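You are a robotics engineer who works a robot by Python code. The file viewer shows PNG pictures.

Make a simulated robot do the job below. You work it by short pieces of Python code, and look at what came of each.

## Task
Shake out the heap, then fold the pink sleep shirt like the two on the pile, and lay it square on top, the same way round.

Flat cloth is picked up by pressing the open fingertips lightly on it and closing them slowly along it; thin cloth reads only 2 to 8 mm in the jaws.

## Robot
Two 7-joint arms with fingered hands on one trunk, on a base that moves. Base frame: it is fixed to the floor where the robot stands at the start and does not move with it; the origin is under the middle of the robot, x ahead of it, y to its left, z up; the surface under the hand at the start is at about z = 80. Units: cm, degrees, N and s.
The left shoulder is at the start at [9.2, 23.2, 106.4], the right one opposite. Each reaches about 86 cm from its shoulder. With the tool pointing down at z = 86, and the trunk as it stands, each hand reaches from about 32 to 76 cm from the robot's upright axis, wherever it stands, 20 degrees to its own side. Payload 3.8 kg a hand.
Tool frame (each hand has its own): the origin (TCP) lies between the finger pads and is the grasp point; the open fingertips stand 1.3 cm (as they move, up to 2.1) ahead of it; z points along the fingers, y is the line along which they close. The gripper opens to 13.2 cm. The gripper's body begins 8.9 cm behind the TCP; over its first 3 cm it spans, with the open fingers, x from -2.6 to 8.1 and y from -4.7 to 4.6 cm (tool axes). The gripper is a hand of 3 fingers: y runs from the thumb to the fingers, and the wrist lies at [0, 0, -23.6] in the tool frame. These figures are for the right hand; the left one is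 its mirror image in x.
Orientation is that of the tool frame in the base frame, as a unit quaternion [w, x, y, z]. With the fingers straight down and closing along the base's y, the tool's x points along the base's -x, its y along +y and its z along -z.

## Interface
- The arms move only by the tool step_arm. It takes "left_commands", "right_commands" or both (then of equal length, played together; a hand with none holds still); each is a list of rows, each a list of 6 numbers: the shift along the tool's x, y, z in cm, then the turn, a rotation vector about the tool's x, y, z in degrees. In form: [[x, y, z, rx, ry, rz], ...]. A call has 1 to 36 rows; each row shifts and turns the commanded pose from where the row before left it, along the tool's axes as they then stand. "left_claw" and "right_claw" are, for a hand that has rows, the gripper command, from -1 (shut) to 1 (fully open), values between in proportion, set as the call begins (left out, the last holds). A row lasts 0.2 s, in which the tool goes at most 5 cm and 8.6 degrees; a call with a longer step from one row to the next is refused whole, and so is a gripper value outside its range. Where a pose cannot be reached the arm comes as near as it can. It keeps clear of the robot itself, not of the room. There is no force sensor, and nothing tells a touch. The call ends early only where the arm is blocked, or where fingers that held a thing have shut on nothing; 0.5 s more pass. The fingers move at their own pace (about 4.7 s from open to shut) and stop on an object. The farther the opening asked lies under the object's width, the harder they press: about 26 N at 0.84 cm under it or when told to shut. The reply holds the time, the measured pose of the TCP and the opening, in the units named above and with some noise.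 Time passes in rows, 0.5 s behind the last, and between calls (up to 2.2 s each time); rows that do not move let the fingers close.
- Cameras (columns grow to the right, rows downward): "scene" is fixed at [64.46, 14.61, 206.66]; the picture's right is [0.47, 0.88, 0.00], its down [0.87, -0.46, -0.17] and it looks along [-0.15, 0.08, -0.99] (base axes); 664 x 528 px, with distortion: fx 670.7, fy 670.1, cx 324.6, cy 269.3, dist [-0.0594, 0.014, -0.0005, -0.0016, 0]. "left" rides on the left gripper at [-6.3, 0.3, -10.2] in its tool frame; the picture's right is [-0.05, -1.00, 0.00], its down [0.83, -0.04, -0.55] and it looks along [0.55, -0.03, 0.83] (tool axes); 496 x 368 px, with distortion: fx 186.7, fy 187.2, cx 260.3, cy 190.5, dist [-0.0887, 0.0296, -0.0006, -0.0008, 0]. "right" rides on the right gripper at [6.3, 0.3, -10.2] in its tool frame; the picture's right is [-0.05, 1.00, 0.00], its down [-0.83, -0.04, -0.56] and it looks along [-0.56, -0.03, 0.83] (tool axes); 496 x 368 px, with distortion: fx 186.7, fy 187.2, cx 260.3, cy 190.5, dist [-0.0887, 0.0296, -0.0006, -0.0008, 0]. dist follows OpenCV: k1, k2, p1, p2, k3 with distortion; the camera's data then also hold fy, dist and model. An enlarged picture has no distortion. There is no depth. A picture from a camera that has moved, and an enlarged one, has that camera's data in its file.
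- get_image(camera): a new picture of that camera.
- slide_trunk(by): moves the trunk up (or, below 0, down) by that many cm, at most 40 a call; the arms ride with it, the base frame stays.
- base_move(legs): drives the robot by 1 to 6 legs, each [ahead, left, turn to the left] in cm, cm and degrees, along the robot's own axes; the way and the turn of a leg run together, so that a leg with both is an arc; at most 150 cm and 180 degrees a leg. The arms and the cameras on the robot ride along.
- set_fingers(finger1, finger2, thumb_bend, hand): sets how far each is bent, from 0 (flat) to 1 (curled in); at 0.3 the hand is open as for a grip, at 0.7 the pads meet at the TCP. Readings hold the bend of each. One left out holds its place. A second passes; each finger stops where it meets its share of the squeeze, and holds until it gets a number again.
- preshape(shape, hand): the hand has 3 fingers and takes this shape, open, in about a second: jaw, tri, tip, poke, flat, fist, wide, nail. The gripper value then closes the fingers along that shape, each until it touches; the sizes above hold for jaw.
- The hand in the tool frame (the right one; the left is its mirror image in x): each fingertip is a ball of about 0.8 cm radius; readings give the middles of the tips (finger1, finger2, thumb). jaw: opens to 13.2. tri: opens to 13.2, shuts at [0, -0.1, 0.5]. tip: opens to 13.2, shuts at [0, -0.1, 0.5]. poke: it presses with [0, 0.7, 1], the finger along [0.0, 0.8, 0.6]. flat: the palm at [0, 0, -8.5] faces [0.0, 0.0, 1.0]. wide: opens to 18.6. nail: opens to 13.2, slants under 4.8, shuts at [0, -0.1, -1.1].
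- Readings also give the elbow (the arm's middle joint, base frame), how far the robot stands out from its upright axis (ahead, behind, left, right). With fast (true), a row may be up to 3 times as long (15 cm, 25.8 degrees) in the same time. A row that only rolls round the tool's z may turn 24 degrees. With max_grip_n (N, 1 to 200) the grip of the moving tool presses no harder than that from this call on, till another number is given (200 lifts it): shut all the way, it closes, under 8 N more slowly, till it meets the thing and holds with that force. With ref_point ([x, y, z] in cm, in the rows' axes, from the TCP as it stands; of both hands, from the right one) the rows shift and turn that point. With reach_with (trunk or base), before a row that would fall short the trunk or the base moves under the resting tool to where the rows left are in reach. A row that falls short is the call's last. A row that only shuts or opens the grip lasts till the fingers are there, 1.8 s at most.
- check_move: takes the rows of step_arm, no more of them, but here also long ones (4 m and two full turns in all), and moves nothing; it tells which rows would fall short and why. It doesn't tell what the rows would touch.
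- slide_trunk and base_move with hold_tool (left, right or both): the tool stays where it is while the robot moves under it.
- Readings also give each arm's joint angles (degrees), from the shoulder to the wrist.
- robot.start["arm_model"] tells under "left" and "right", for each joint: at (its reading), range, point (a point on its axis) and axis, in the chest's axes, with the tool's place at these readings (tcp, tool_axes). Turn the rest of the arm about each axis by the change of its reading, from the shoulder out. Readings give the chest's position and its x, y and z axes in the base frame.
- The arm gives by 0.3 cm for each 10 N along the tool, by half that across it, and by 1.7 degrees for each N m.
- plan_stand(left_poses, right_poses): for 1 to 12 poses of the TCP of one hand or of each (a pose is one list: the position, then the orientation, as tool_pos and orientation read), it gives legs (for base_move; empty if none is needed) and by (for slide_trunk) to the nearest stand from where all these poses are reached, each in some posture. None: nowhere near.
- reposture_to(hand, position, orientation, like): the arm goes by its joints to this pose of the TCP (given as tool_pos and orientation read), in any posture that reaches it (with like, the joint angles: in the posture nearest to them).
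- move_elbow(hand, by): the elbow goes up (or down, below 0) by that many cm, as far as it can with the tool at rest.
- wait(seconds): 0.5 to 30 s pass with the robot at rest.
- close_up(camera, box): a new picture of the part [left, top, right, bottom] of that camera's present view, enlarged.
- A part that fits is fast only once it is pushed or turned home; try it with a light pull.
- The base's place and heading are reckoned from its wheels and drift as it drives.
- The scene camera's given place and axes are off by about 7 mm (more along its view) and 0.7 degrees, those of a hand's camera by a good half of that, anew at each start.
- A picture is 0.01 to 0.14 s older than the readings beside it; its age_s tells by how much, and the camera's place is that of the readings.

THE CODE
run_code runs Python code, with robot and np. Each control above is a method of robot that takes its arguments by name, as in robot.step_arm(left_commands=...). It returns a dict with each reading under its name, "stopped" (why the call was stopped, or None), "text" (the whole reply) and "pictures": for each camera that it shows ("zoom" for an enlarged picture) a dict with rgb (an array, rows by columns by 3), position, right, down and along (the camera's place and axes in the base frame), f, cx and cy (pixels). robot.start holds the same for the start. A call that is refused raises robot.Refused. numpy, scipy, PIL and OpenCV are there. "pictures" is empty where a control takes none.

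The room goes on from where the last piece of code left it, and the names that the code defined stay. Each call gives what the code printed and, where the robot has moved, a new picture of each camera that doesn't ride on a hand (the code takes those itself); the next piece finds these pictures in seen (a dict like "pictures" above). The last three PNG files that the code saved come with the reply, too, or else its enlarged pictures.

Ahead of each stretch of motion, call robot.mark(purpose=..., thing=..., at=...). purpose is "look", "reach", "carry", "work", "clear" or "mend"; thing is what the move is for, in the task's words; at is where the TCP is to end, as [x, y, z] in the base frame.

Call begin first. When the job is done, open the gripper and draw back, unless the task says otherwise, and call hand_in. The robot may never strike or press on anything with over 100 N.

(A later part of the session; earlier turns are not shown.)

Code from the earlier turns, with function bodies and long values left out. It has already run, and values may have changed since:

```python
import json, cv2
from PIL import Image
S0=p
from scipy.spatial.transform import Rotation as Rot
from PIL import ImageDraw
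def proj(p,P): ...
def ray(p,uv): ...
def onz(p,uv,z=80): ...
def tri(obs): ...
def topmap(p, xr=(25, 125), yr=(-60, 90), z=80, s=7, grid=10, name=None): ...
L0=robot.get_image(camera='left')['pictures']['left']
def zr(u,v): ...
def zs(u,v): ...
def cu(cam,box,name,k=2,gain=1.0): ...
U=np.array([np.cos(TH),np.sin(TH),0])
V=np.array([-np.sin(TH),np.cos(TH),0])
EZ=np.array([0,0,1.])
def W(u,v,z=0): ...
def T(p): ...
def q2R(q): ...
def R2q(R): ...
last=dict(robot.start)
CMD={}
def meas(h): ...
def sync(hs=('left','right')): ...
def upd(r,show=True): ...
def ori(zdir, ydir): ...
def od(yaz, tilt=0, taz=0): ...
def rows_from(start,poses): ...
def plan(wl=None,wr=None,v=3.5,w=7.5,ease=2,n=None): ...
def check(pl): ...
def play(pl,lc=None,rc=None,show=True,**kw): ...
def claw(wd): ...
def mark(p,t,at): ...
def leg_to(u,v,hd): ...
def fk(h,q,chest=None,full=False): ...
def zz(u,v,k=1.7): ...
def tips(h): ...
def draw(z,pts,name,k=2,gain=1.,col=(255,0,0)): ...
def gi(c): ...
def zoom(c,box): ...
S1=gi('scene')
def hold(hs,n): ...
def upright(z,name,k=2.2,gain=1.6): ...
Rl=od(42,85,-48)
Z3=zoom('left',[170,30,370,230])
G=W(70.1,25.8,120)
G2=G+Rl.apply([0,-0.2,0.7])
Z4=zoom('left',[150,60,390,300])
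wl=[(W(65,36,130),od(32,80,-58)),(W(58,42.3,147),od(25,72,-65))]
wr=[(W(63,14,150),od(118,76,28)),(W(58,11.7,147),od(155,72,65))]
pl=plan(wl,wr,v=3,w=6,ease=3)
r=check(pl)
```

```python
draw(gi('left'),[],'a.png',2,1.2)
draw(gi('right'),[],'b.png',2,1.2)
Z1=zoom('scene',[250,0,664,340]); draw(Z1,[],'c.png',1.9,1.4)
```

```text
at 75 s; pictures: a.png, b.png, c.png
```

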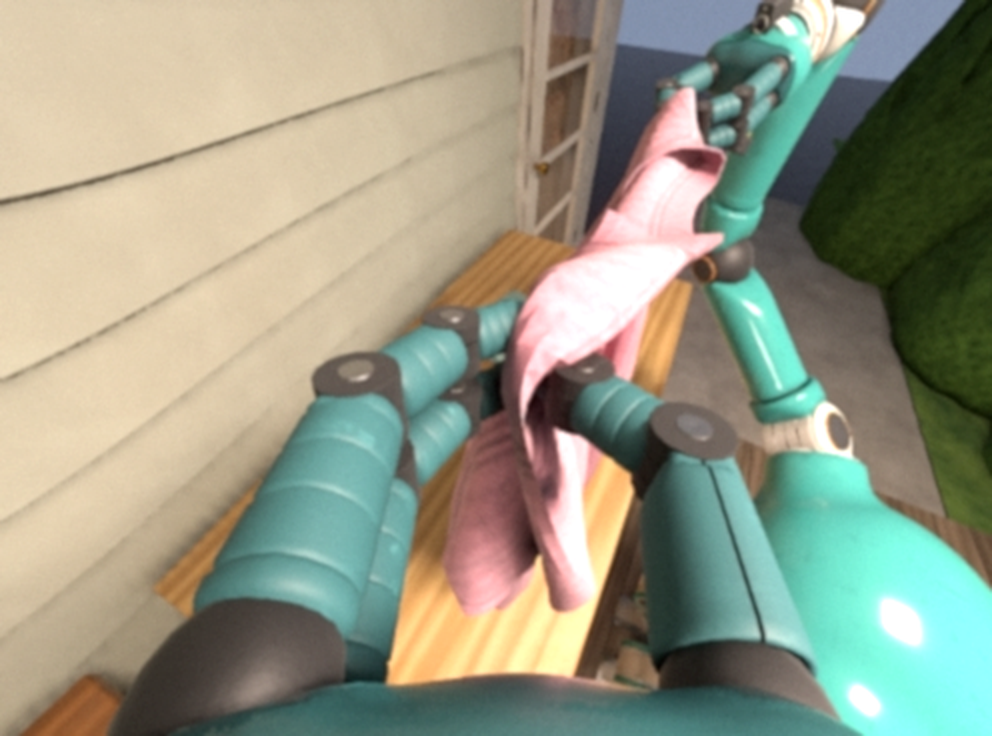

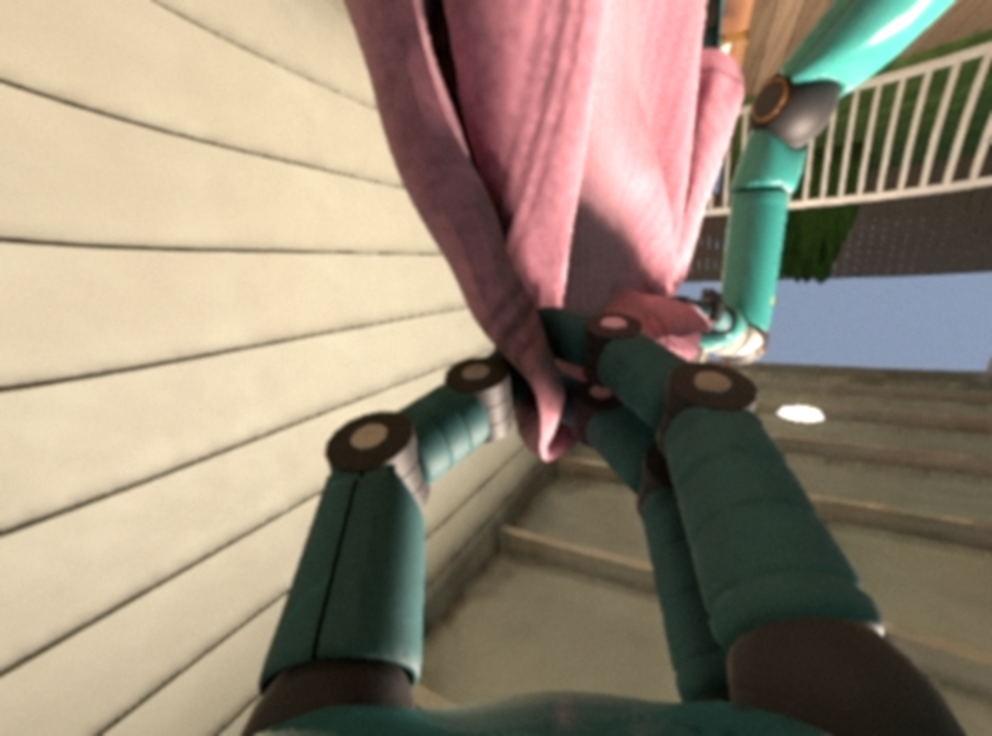

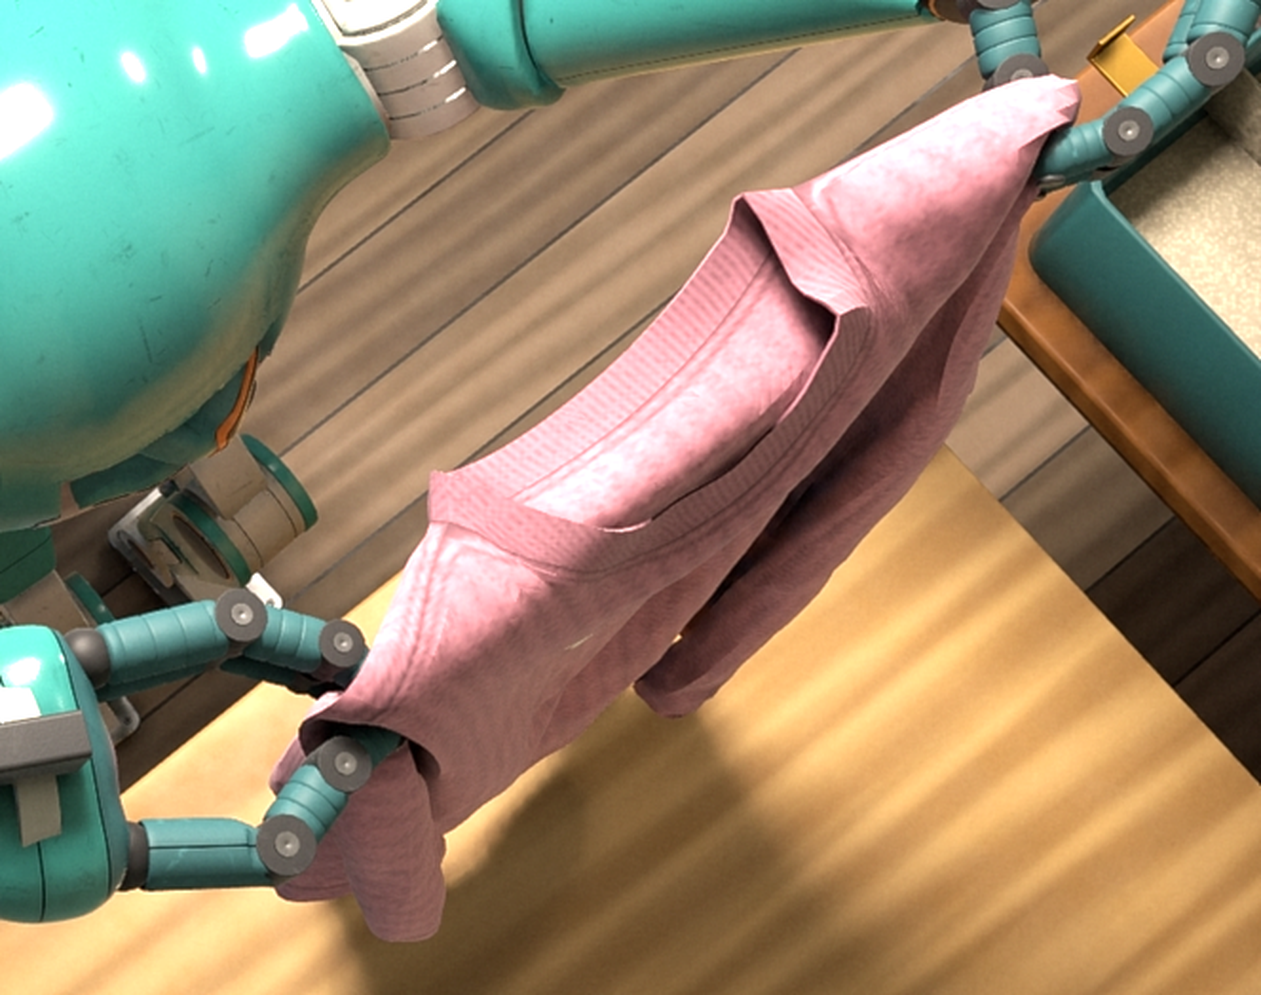

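```python
print('hem',[ (T(tri(o)[0]),np.round(tri(o)[1],2)) for o in [[(Z1,zz(670,715,1.9)),(gi('left'),zz(478,612,2))]]])
print('floor seen behind',T(onz(S0,[(300,0),(400,0)],0)),'railing',T(onz(L0,[(200,298),(280,292)],0)))
mark('carry','pink sleep shirt',W(32,45.3,147))
r=upd(robot.base_move(legs=[leg_to(-12,30,0)]),False)
def resync():
    # the tools rode along with the base
    sync()
resync(); upd(r)
```

```text
hem [(array([62.78, 43.33, 71.23]), array([0.16, 0.16]))]
floor seen behind [[-38.98  76.9    0.  ]
 [-17.52 103.28   0.  ]] railing [[-185.86  138.86    0.  ]
 [-182.37   34.68    0.  ]]
t 77.5 stopped None base [-17.26, 26.65, 11.5] chest [-12.71, 27.75, 104.96]
  left uvz [ 32.33  48.22 146.94] err [0. 0. 0.] aerr 0.0 w 0.0 q [146.9, 66.1, -18.3, 62.2, -72.4, 101.0, -91.0] elb [ 18.52  69.61 124.7 ]
  right uvz [ 32.44  17.59 146.99] err [0. 0. 0.] aerr 0.0 w 0.0 q [145.6, 57.2, -13.2, 67.2, 99.3, -99.6, -84.9] elb [ 20.97  -6.26 124.71]
at 78 s; pictures: scene
```

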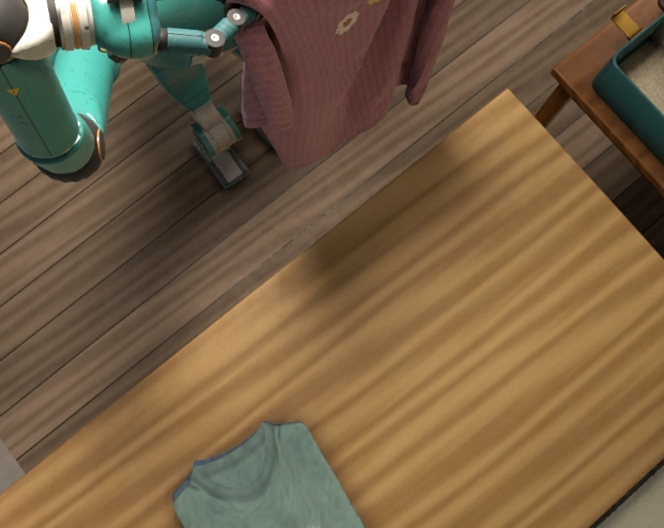

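```python
Rl,Rr=CMD['left'][1],CMD['right'][1]
seq=[(32,135,32.3,15.5),(31,123,31.7,15.7),(31,123,31.7,15.7),(33,135,31.2,15.8),(34,145,30.7,15.9),(34,145,30.7,15.9),(32,132,30.5,15.9),(30,120,30.5,15.9),(30,120,30.5,15.9),(32,132,30.5,15.9),(34,143,30.5,15.9),(34,143,30.5,15.9),(32,130,30.5,15.9),(31,118,30.5,15.9),(31,118,30.5,15.9)]
pl={'left':[(W(u,c+h,z),Rl) for u,z,c,h in seq],'right':[(W(u,c-h,z),Rr) for u,z,c,h in seq]}
r=check(pl)
if 'short' not in r['text']:
    mark('work','pink sleep shirt',pl['left'][-1][0])
    play(pl,fast=True)
```

```text
every row is in reach
left fingertips at the last pose, as now bent (base frame): [[22.0, 51.0, 119.0], [21.5, 51.6, 116.7], [20.8, 50.8, 117.9]]
right fingertips at the last pose, as now bent (base frame): [[27.0, 20.7, 116.7], [27.3, 21.5, 118.9], [28.1, 20.7, 117.9]]
t 87.6 stopped None base [-17.28, 26.65, 11.5] chest [-12.76, 27.74, 105.03]
  left uvz [ 30.98  46.34 118.07] err [-0.02 -0.06  0.07] aerr 0.2 w 0.0 q [77.0, 59.3, 25.1, 123.6, -74.6, 88.7, -80.4] elb [19.48 75.85 96.91]
  right uvz [ 30.94  14.6  118.01] err [-0.06  0.    0.01] aerr 0.3 w 0.0 q [80.7, 55.5, 23.2, 124.8, 102.1, -91.5, -78.0] elb [ 21.16 -14.47  96.92]
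at 88 s; pictures: scene
```

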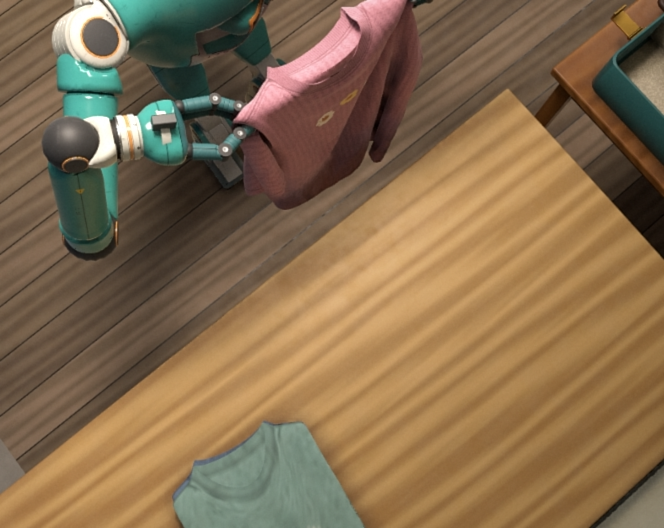

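```python
L3=gi('left');draw(L3,[],'a.png',2,1.2)
draw(gi('right'),[],'b.png',2,1.2)
Z1=zoom('scene',[170,0,480,240]); draw(Z1,[],'c.png',1.9,1.5)
```

```text
at 90 s; pictures: a.png, b.png, c.png
```

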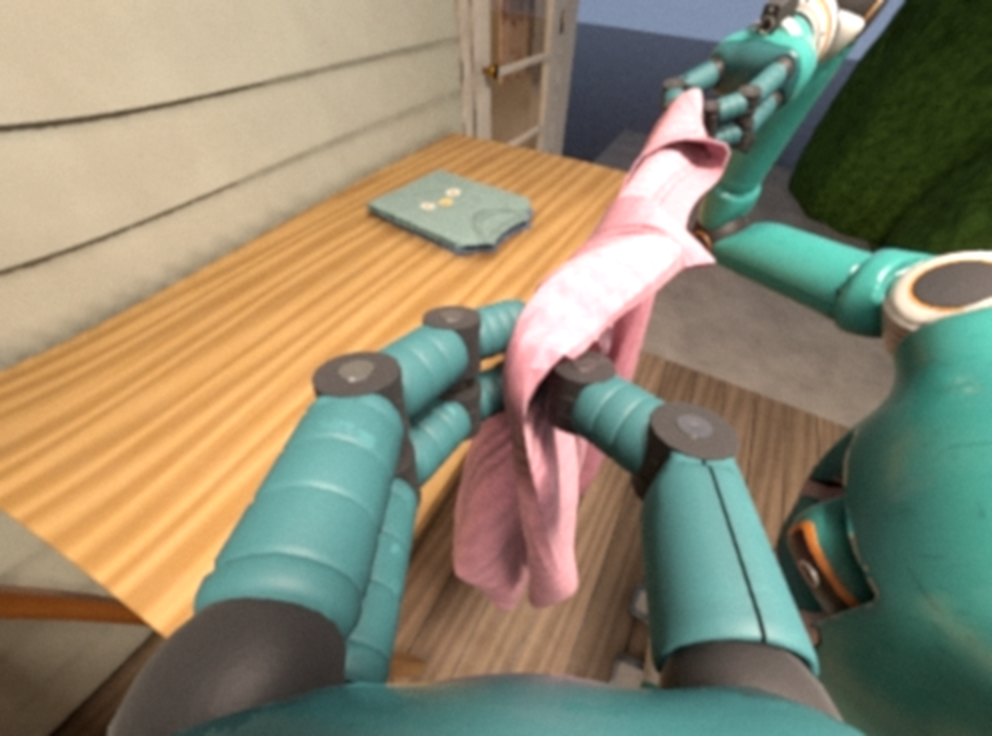

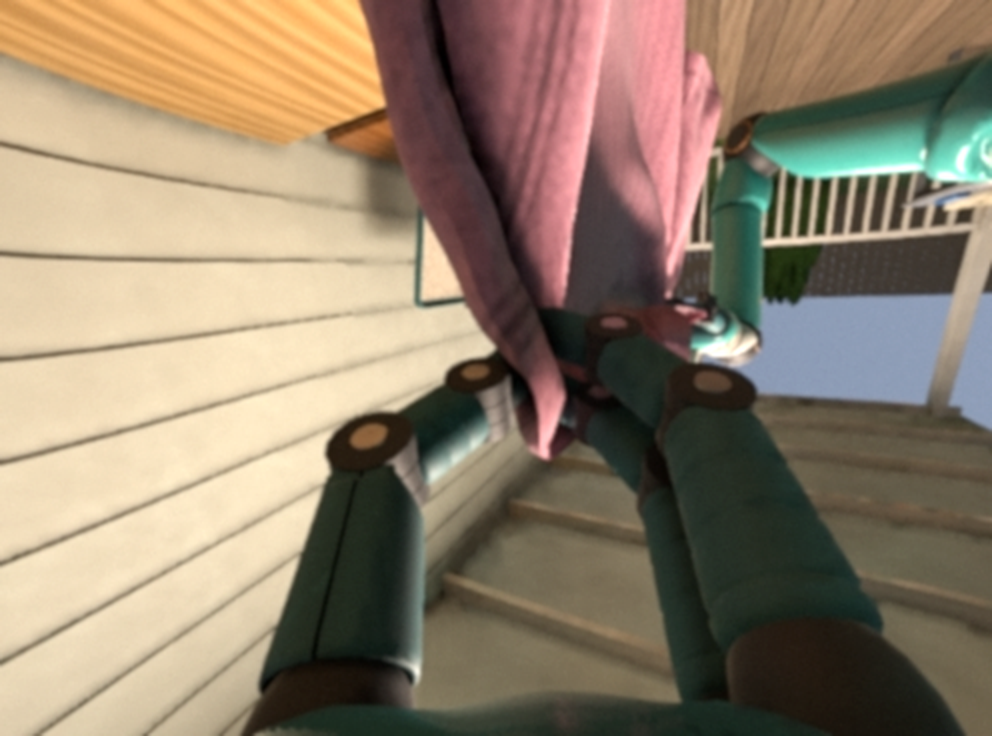

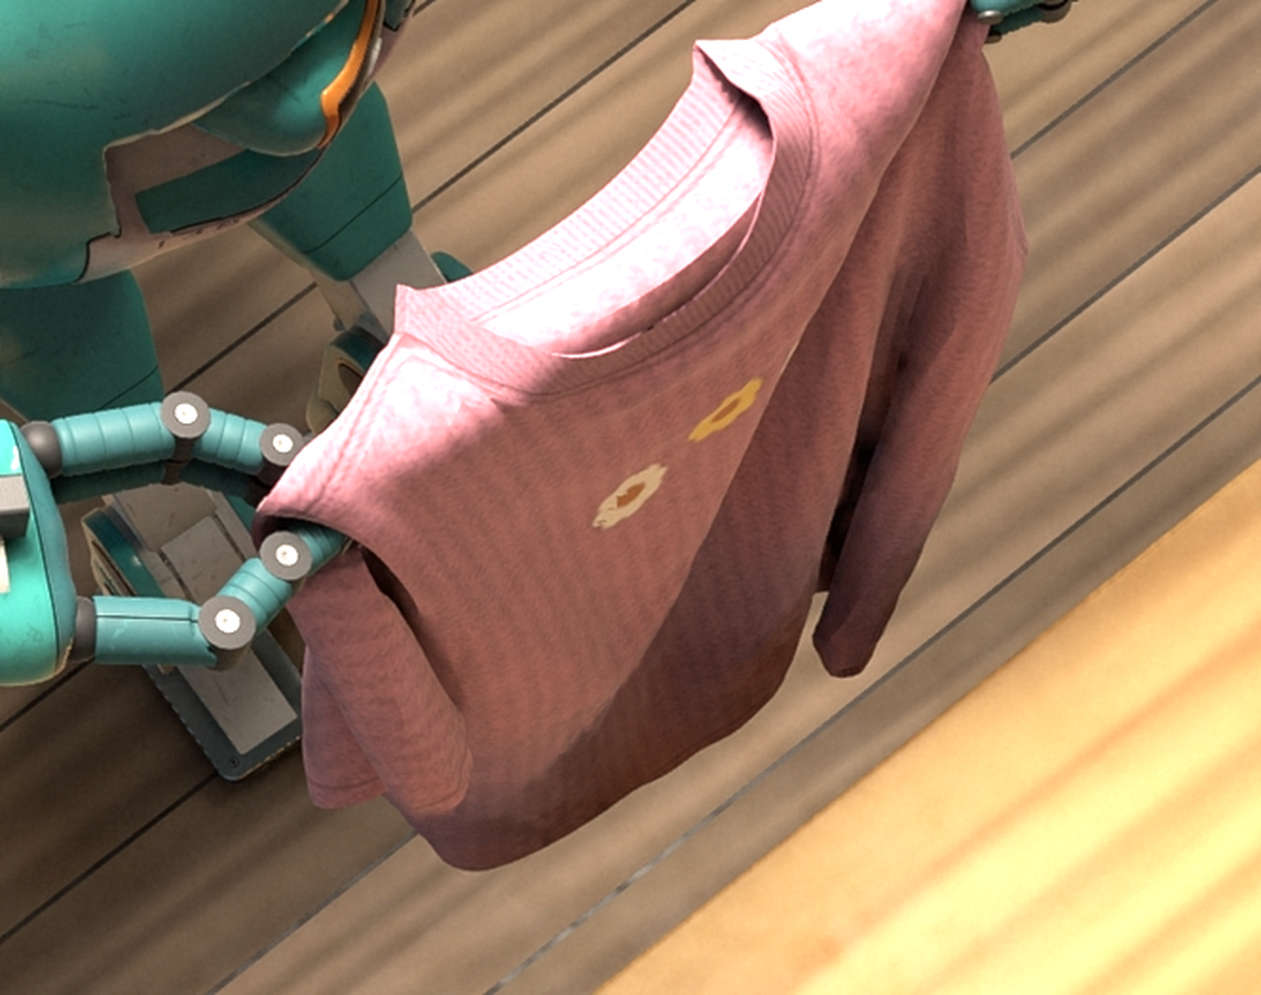

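```python
c,h=30.5,15.9
RL=od(45,45,-45); RR=od(135,45,45)
wl=[(W(35,c+h,101),od(35,58,-55)),(W(44,c+h,89.5),RL),(W(64,c+h,87),RL)]
wr=[(W(35,c-h,101),od(145,58,55)),(W(44,c-h,89.5),RR),(W(64,c-h,87),RR)]
pl=plan(wl,wr,v=3,w=6,ease=3)
r=check(pl)
if 'short' not in r['text']:
    mark('work','pink sleep shirt',wl[-1][0])
    play(pl)
```

```text
every row is in reach
left fingertips at the last pose, as now bent (base frame): [[54.8, 57.6, 87.5], [53.4, 58.5, 85.8], [53.4, 57.3, 86.8]]
right fingertips at the last pose, as now bent (base frame): [[59.2, 26.9, 85.8], [60.3, 28.3, 87.4], [60.5, 26.9, 86.8]]
t 94.9 stopped None base [-17.28, 26.65, 11.5] chest [-12.77, 27.75, 105.01]
  left uvz [64.01 46.26 87.08] err [ 0.01 -0.14  0.08] aerr 0.3 w 0.0 q [83.7, 40.5, -13.6, 67.2, -116.8, 74.3, -114.2] elb [25.16 65.1  92.8 ]
  right uvz [63.96 14.64 87.05] err [-0.04  0.04  0.05] aerr 0.3 w 0.0 q [84.4, 38.0, -12.8, 67.0, 60.8, -75.1, -113.8] elb [25.42 -4.5  92.5 ]
at 95 s; pictures: scene
```

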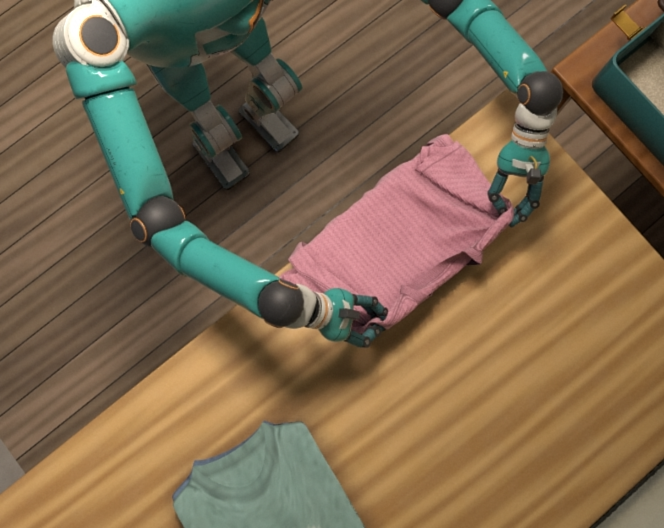

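```python
Z1=zoom('scene',[270,110,560,360]); draw(Z1,[],'a.png',1.9,1.2)
L3=gi('left');draw(L3,[],'b.png',2,1.1)
draw(gi('right'),[],'c.png',2,1.1)
```

```text
at 96 s; pictures: a.png, b.png, c.png
```

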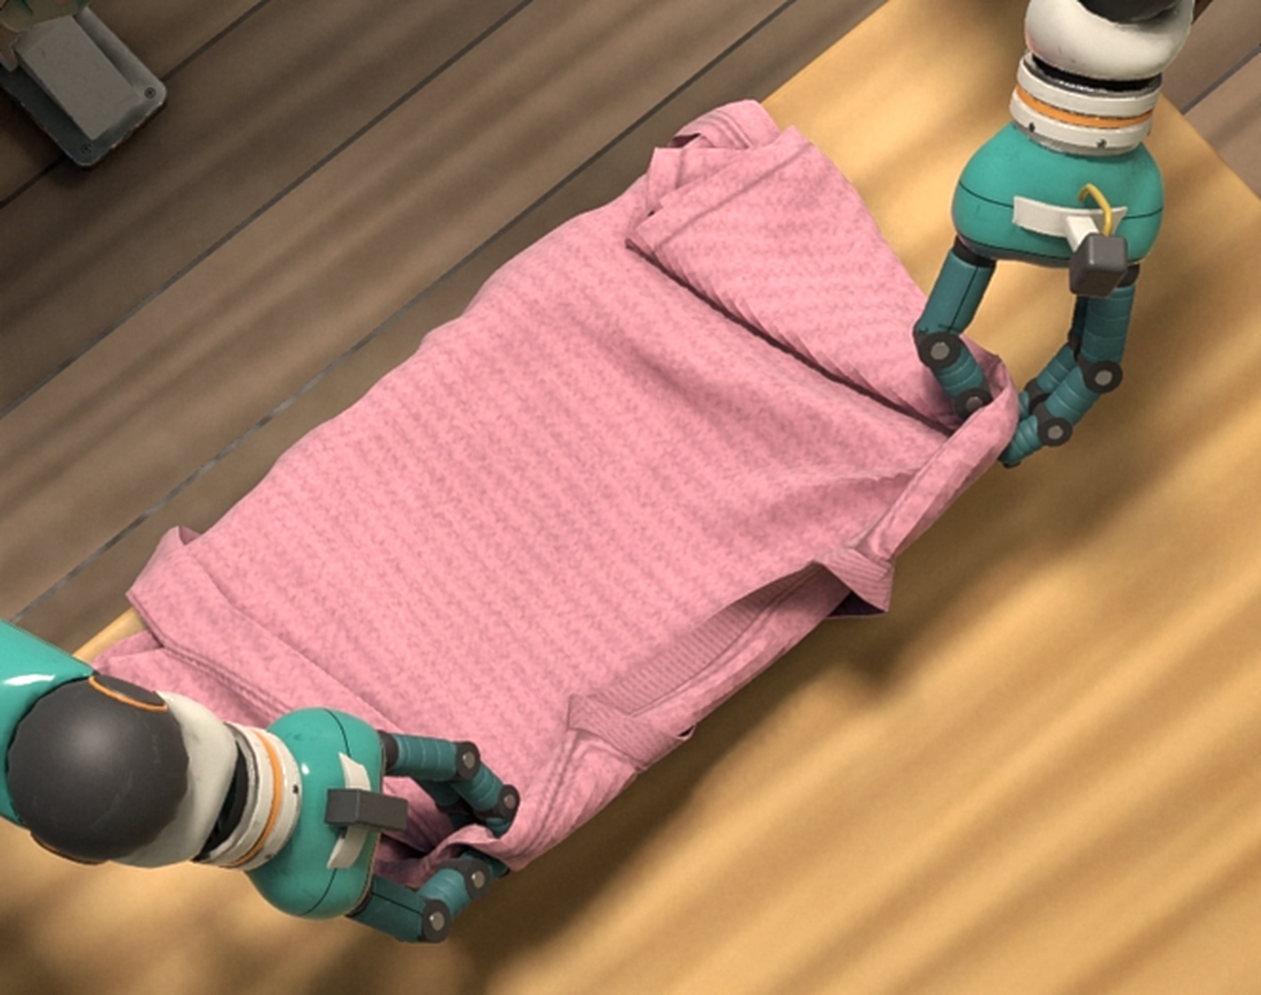

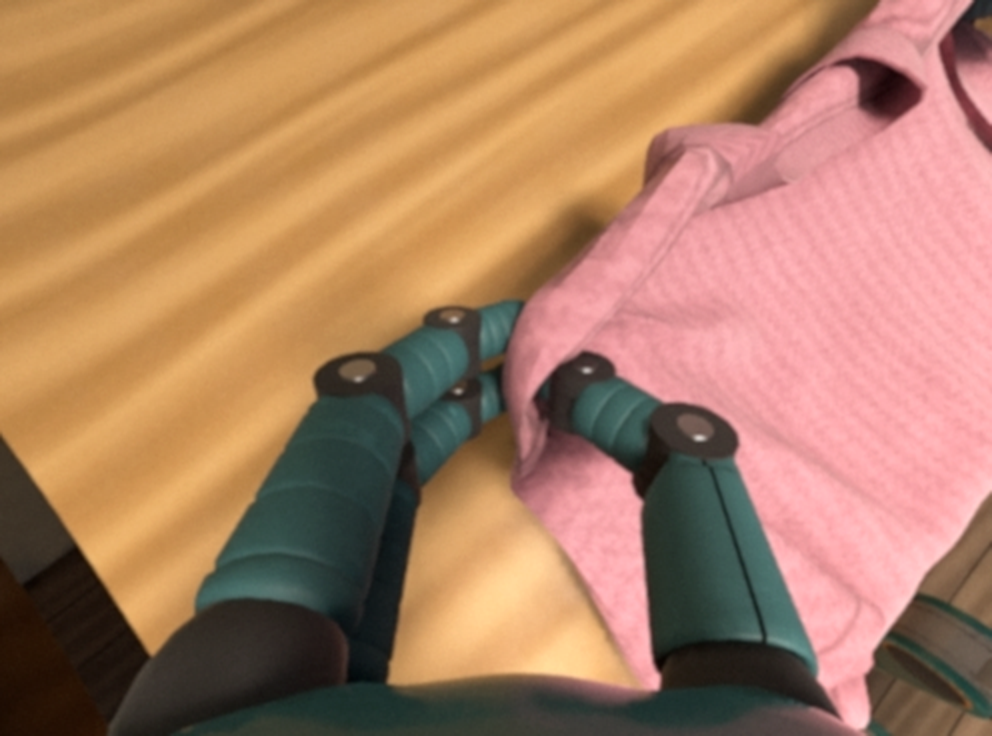

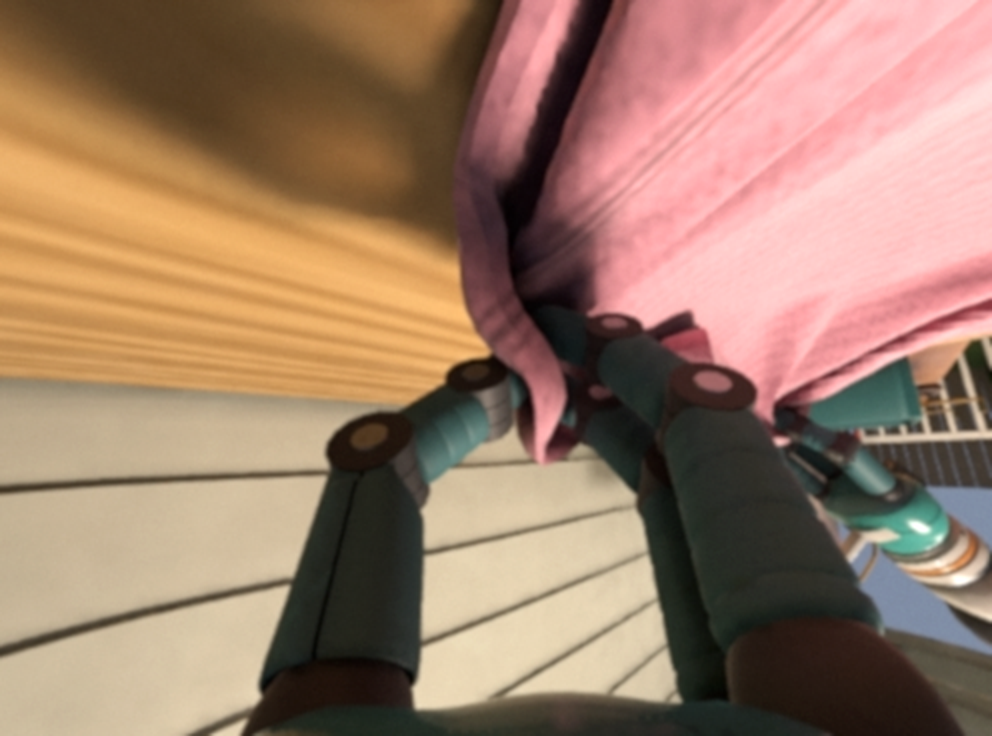

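```python
def inbase(p,b):
    h=np.radians(b[2]);M=np.array([[np.cos(h),np.sin(h),0],[-np.sin(h),np.cos(h),0],[0,0,1]])
    q=dict(p);q['position']=M@(np.array(p['position'])-[b[0],b[1],0])
    for k in('right','down','along'):q[k]=M@np.array(p[k])
    return q
S3=gi('scene')
a,b,c_=inbase(S0,[.21,-.07,.1]),inbase(S1,[8.94,26.27,11.3]),inbase(S3,[-17.28,26.65,11.5])
print('emblem low',tri([(a,(143,186)),(b,(312,151)),(c_,(251,28))]))
print('emblem top',tri([(a,(164,150)),(b,(327,117))]))
l0=inbase(L0,[.21,-.07,.1])
for uv in [(598/2,540/2),(603/2,480/2),(625/2,445/2),(660/2,425/2),(700/2,420/2),(612/2,370/2)]:
    d=ray(l0,[uv])[0];o=l0['position'];print([(o+d*((y-o[1])/d[1])).round(0).tolist() for y in (10,0)])
ps=robot.plan_stand(left_poses=[list(map(float,W(106,46.4,82)))+R2q(od(45,30,-20))],right_poses=[list(map(float,W(106,14.6,82)))+R2q(od(135,30,20))])
print(ps.get('text'))
Zb=zoom('left',[330,200,496,368]);draw(Zb,[],'a.png',2,1.2)
```

```text
emblem low (array([18.6 ,  2.51, 92.81]), [0.1831929133012623, 0.4589689353440555, 0.34481462544679164])
emblem top (array([14.73,  8.55, 92.56]), [0.663981831707499, 0.6639818317074994])
[[-43.0, 10.0, 60.0], [-79.0, 0.0, 38.0]]
[[-30.0, 10.0, 53.0], [-59.0, 0.0, 27.0]]
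[[-11.0, 10.0, 60.0], [-33.0, 0.0, 36.0]]
[[4.0, 10.0, 70.0], [-12.0, 0.0, 52.0]]
[[12.0, 10.0, 80.0], [0.0, 0.0, 65.0]]
[[-5.0, 10.0, 40.0], [-25.0, 0.0, 9.0]]
legs: [[52.5, 0.0, 0.0]]
by: 10.0
at 96 s; pictures: scene, a.png
```

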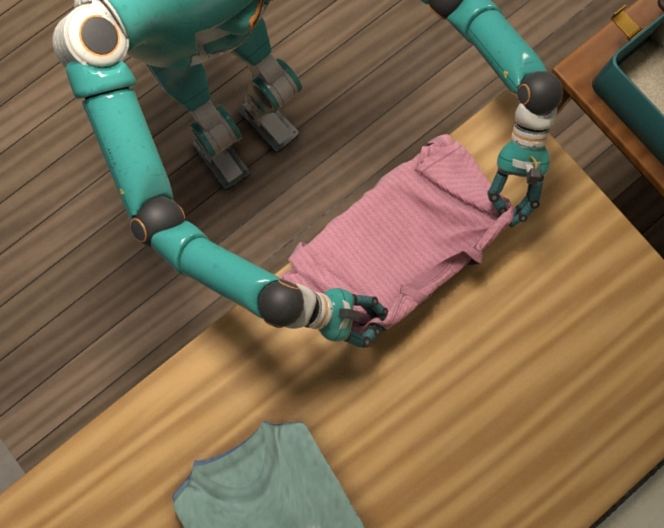

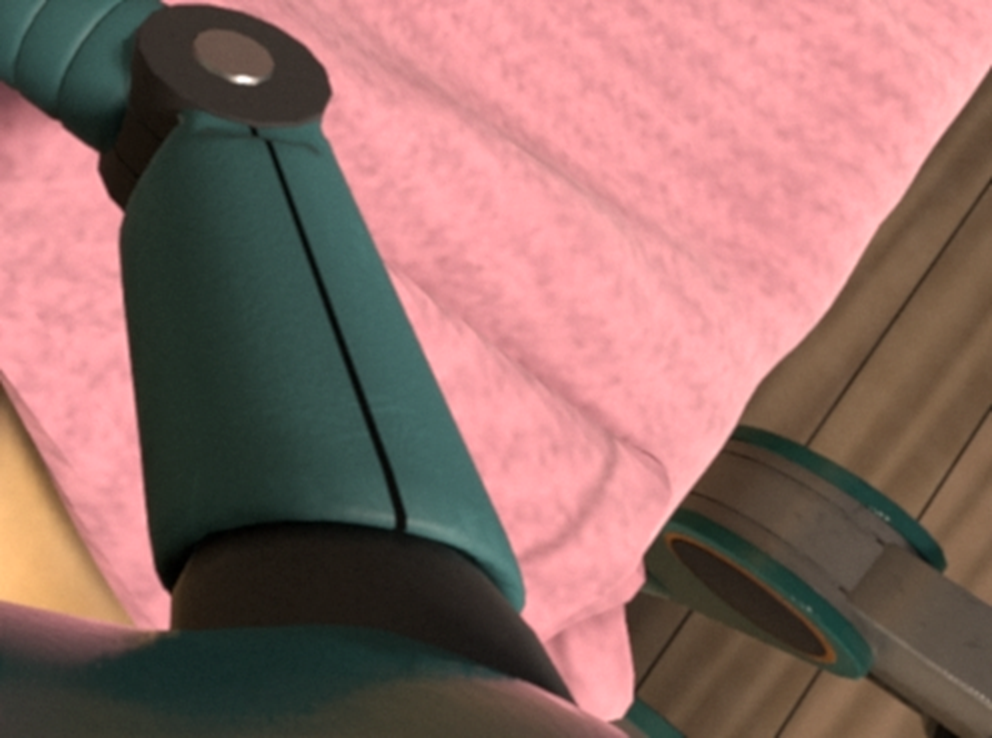

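```python
mark('work','pink sleep shirt',W(97,46.4,87))
r=upd(robot.base_move(legs=[[33,0,0]]),False); resync(); upd(r)
S3=gi('scene'); topmap(S3,xr=(25,115),yr=(-5,90),s=10,name='a.png')
```

```text
t 98.9 stopped None base [14.91, 33.63, 11.1] chest [19.31, 34.2, 105.01]
  left uvz [96.76 46.03 87.08] err [0. 0. 0.] aerr 0.0 w 0.0 q [83.6, 40.5, -13.5, 67.4, -116.8, 74.3, -114.1] elb [57.99 65.01 92.79]
  right uvz [96.62 14.39 87.01] err [0. 0. 0.] aerr 0.0 w 0.0 q [84.3, 38.1, -12.8, 67.2, 60.8, -75.1, -113.7] elb [58.02 -4.64 92.47]
at 100 s; pictures: scene, a.png
```

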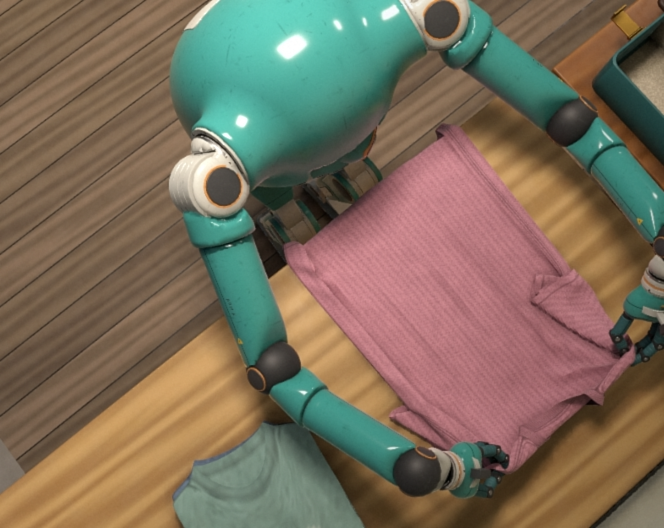

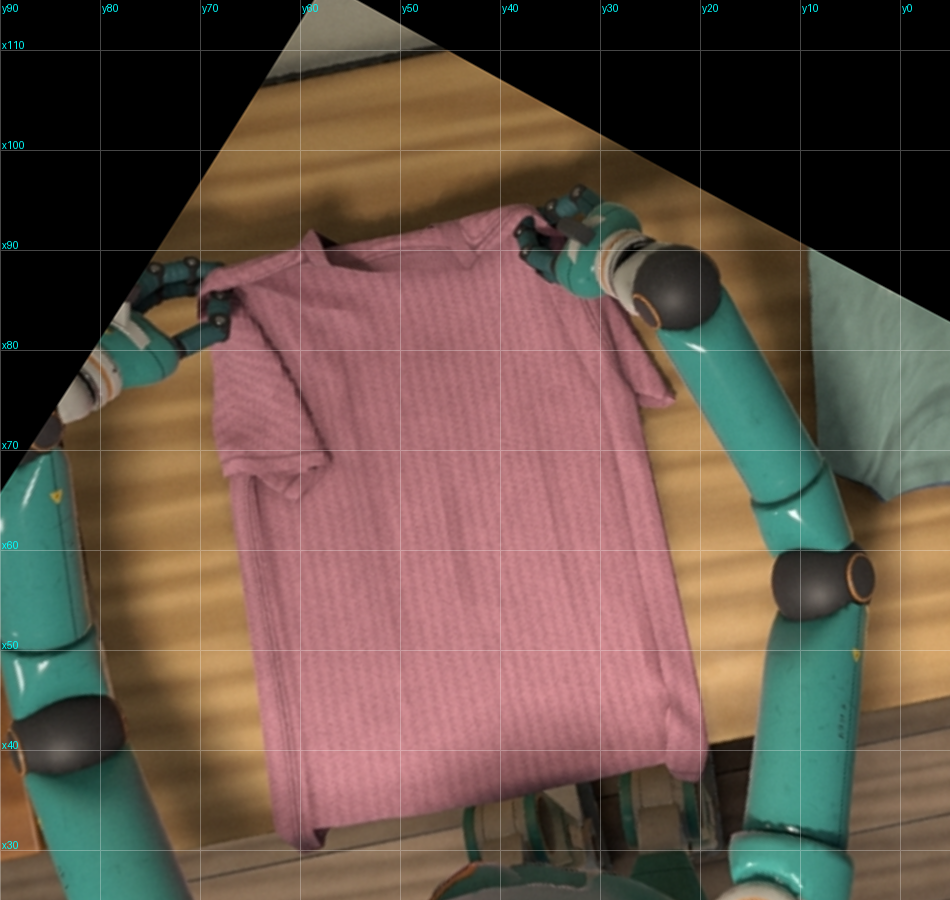

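```python
def tmap(p,ur=(35,115),vr=(-5,70),z=80.3,s=12,grid=5,name=None,gain=1.,pts=()):
    if not isinstance(p,list): p=[p]
    us=ur[1]-(np.arange(int((ur[1]-ur[0])*s))+.5)/s; vs=vr[1]-(np.arange(int((vr[1]-vr[0])*s))+.5)/s
    A,B=np.meshgrid(us,vs,indexing='ij'); P=A[...,None]*U+B[...,None]*V+z*EZ
    im=np.zeros(A.shape+(3,),np.uint8)
    for q in p:
        uv=proj(q,P).astype(np.float32); h,w=q['rgb'].shape[:2]
        m=(uv[...,0]>=0)&(uv[...,0]<=w-1)&(uv[...,1]>=0)&(uv[...,1]<=h-1)
        im[m]=cv2.remap(q['rgb'],uv[...,0],uv[...,1],cv2.INTER_CUBIC)[m]
    im=np.clip(im.astype(float)*gain,0,255).astype(np.uint8)
    I=Image.fromarray(im).convert('RGBA');O=Image.new('RGBA',I.size,(0,0,0,0));d=ImageDraw.Draw(O)
    if grid:
        for x in range(int(np.ceil(ur[0]/grid)*grid),int(ur[1])+1,grid):
            v=(ur[1]-x)*s;d.line([(0,v),(I.size[0],v)],fill=(255,255,255,45));d.text((2,v-11),f'u{x}',fill=(0,255,255,255))
        for y in range(int(np.ceil(vr[0]/grid)*grid),int(vr[1])+1,grid):
            u=(vr[1]-y)*s;d.line([(u,0),(u,I.size[1])],fill=(255,255,255,45));d.text((u+2,2),f'v{y}',fill=(0,255,255,255))
    for a,b in pts:
        x,y=(vr[1]-b)*s,(ur[1]-a)*s; d.ellipse([x-4,y-4,x+4,y+4],outline=(0,0,255,255),width=2)
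    I=Image.alpha_composite(I,O).convert('RGB')
    if name:I.save(name)
    return I
def tiles(ur,vr,z=80.3,n=2):
    S=gi('scene'); out=[S]
    for i in range(n):
        for j in range(n):
            a=np.linspace(*ur,n+1)[i:i+2];b=np.linspace(*vr,n+1)[j:j+2]
            uv=proj(S,np.array([W(x,y,z) for x in a for y in b]))
            l,t=np.maximum(uv.min(0),0);r,bt=np.minimum(uv.max(0),[664,528])
            if r-l>20 and bt-t>20: out.append(zoom('scene',[l,t,r,bt]))
    return out
TS=tiles((35,105),(0,60)); tmap(TS,ur=(35,110),vr=(-5,65),s=13,name='a.png',gain=1.1)
Z1=zoom('scene',[265,110,485,290]); draw(Z1,[],'b.png',1.8,1.2)
```

```text
at 100 s; pictures: a.png, b.png
```

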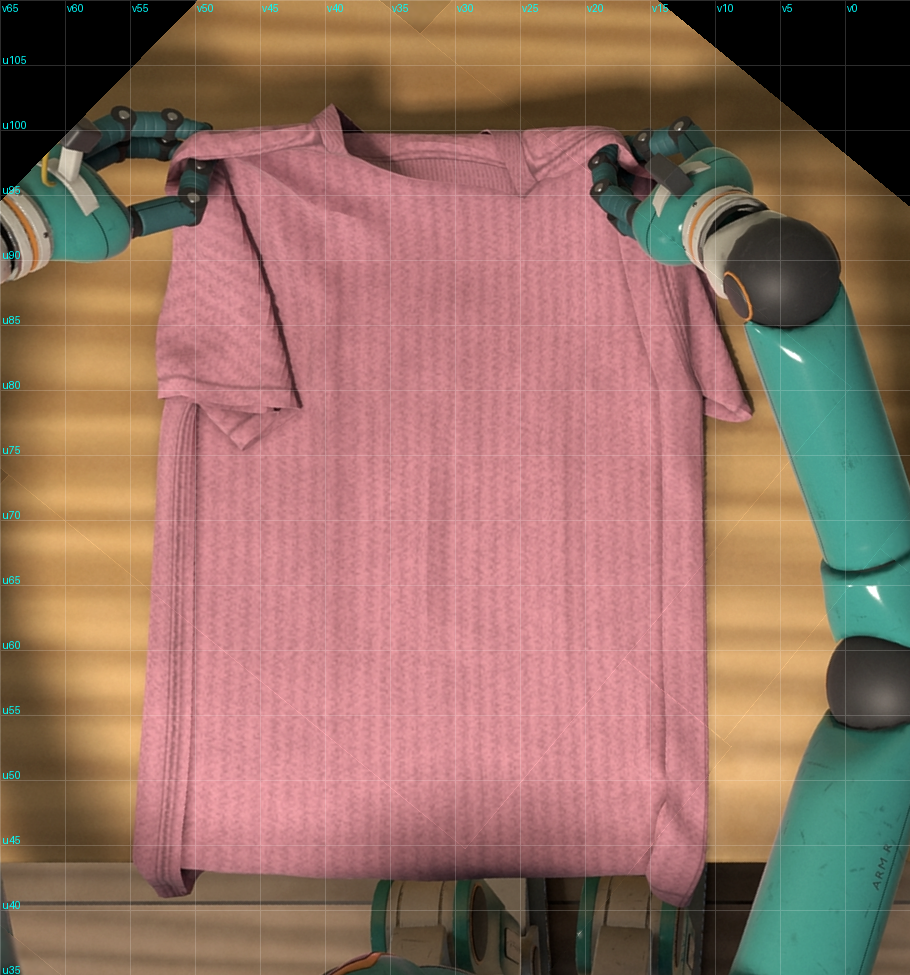

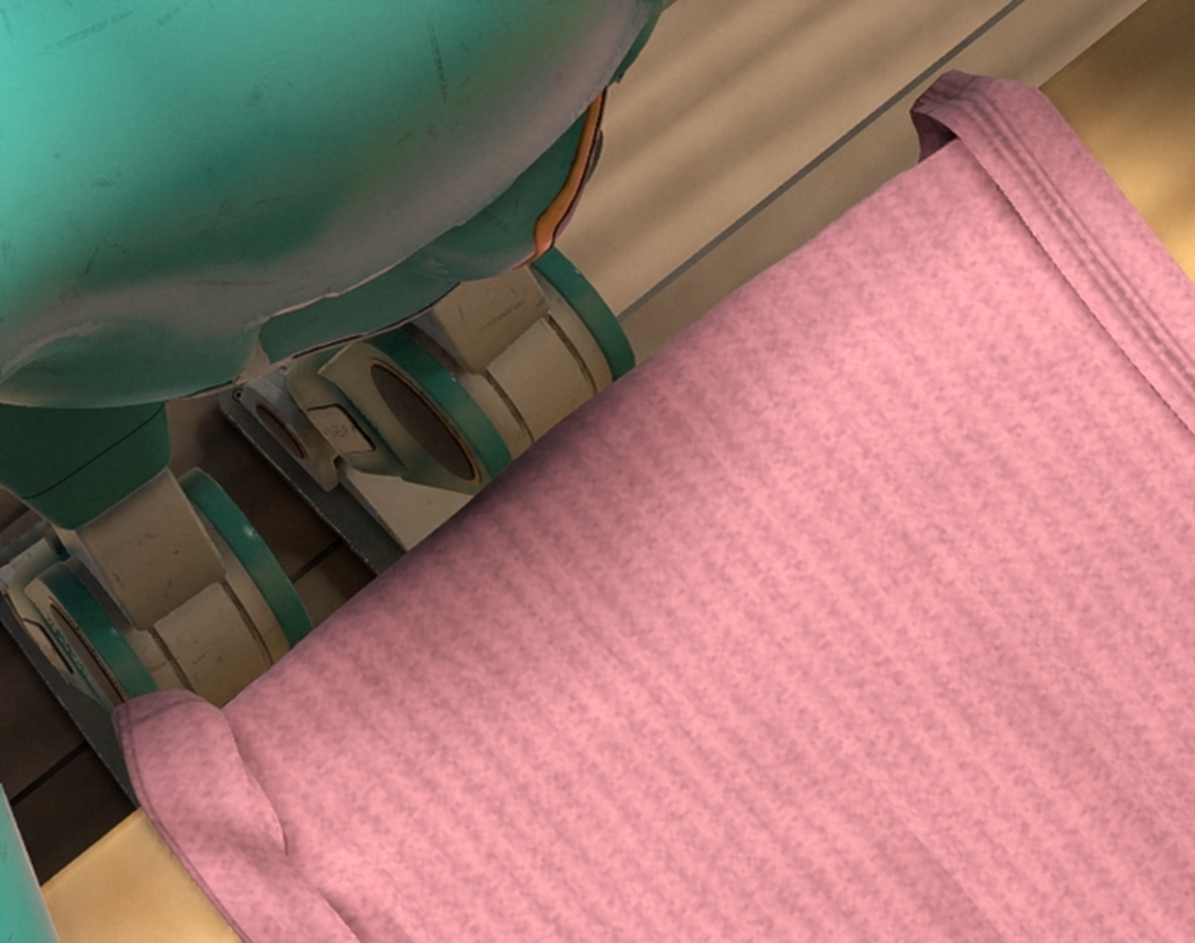

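```python
def rz(a): return Rot.from_rotvec([0,0,np.radians(a)])
mark('work','pink sleep shirt',W(103.5,46.1,84))
r=upd(robot.base_move(legs=[[3.5,0,0]]),False); resync(); upd(r)
c=(T(CMD['left'][0])[1]+T(CMD['right'][0])[1])/2; h=15.8
RL=od(48,48,-42)*rz(-50); RR=od(132,48,42)*rz(50)
wl=[(W(103.5,c+h,84),RL)]; wr=[(W(103.5,c-h,84),RR)]
pl=plan(wl,wr,v=2,w=6,ease=2)
r=check(pl)
if 'short' not in r['text']:
    play(pl)
TS=tiles((35,112),(0,60)); tmap(TS,ur=(35,115),vr=(-5,65),s=13,name='a.png',gain=1.1)
draw(gi('left'),[],'b.png',2,1.1)
draw(gi('right'),[],'c.png',2,1.1)
```

```text
t 101.2 stopped None base [18.12, 33.69, 11.3] chest [22.69, 34.87, 105.02]
  left uvz [100.2   46.03  87.11] err [0. 0. 0.] aerr 0.0 w 0.0 q [83.6, 40.5, -13.5, 67.4, -116.8, 74.3, -114.1] elb [61.47 65.04 92.82]
  right uvz [100.08  14.37  87.06] err [0. 0. 0.] aerr 0.0 w 0.0 q [84.3, 38.1, -12.8, 67.2, 60.8, -75.1, -113.7] elb [61.48 -4.63 92.51]
every row is in reach
left fingertips at the last pose, as now bent (base frame): [[93.6, 66.1, 84.0], [91.8, 65.1, 82.8], [92.7, 64.8, 84.1]]
right fingertips at the last pose, as now bent (base frame): [[97.8, 35.5, 83.3], [99.9, 35.2, 84.3], [98.9, 34.3, 83.4]]
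t 104.6 stopped None base [18.14, 33.7, 11.3] chest [22.74, 34.88, 105.02]
  left uvz [103.57  46.03  83.98] err [ 0.07  0.02 -0.02] aerr 0.1 w 0.0 q [84.1, 34.5, -8.5, 57.6, -122.4, 68.4, -70.1] elb [62.11 62.15 91.7 ]
  right uvz [103.53  14.43  83.99] err [ 0.03  0.03 -0.01] aerr 0.4 w 0.0 q [84.9, 31.2, -5.8, 56.9, 53.7, -69.6, -71.0] elb [62.16 -1.3  91.41]
at 105 s; pictures: scene, a.png, b.png, c.png
```

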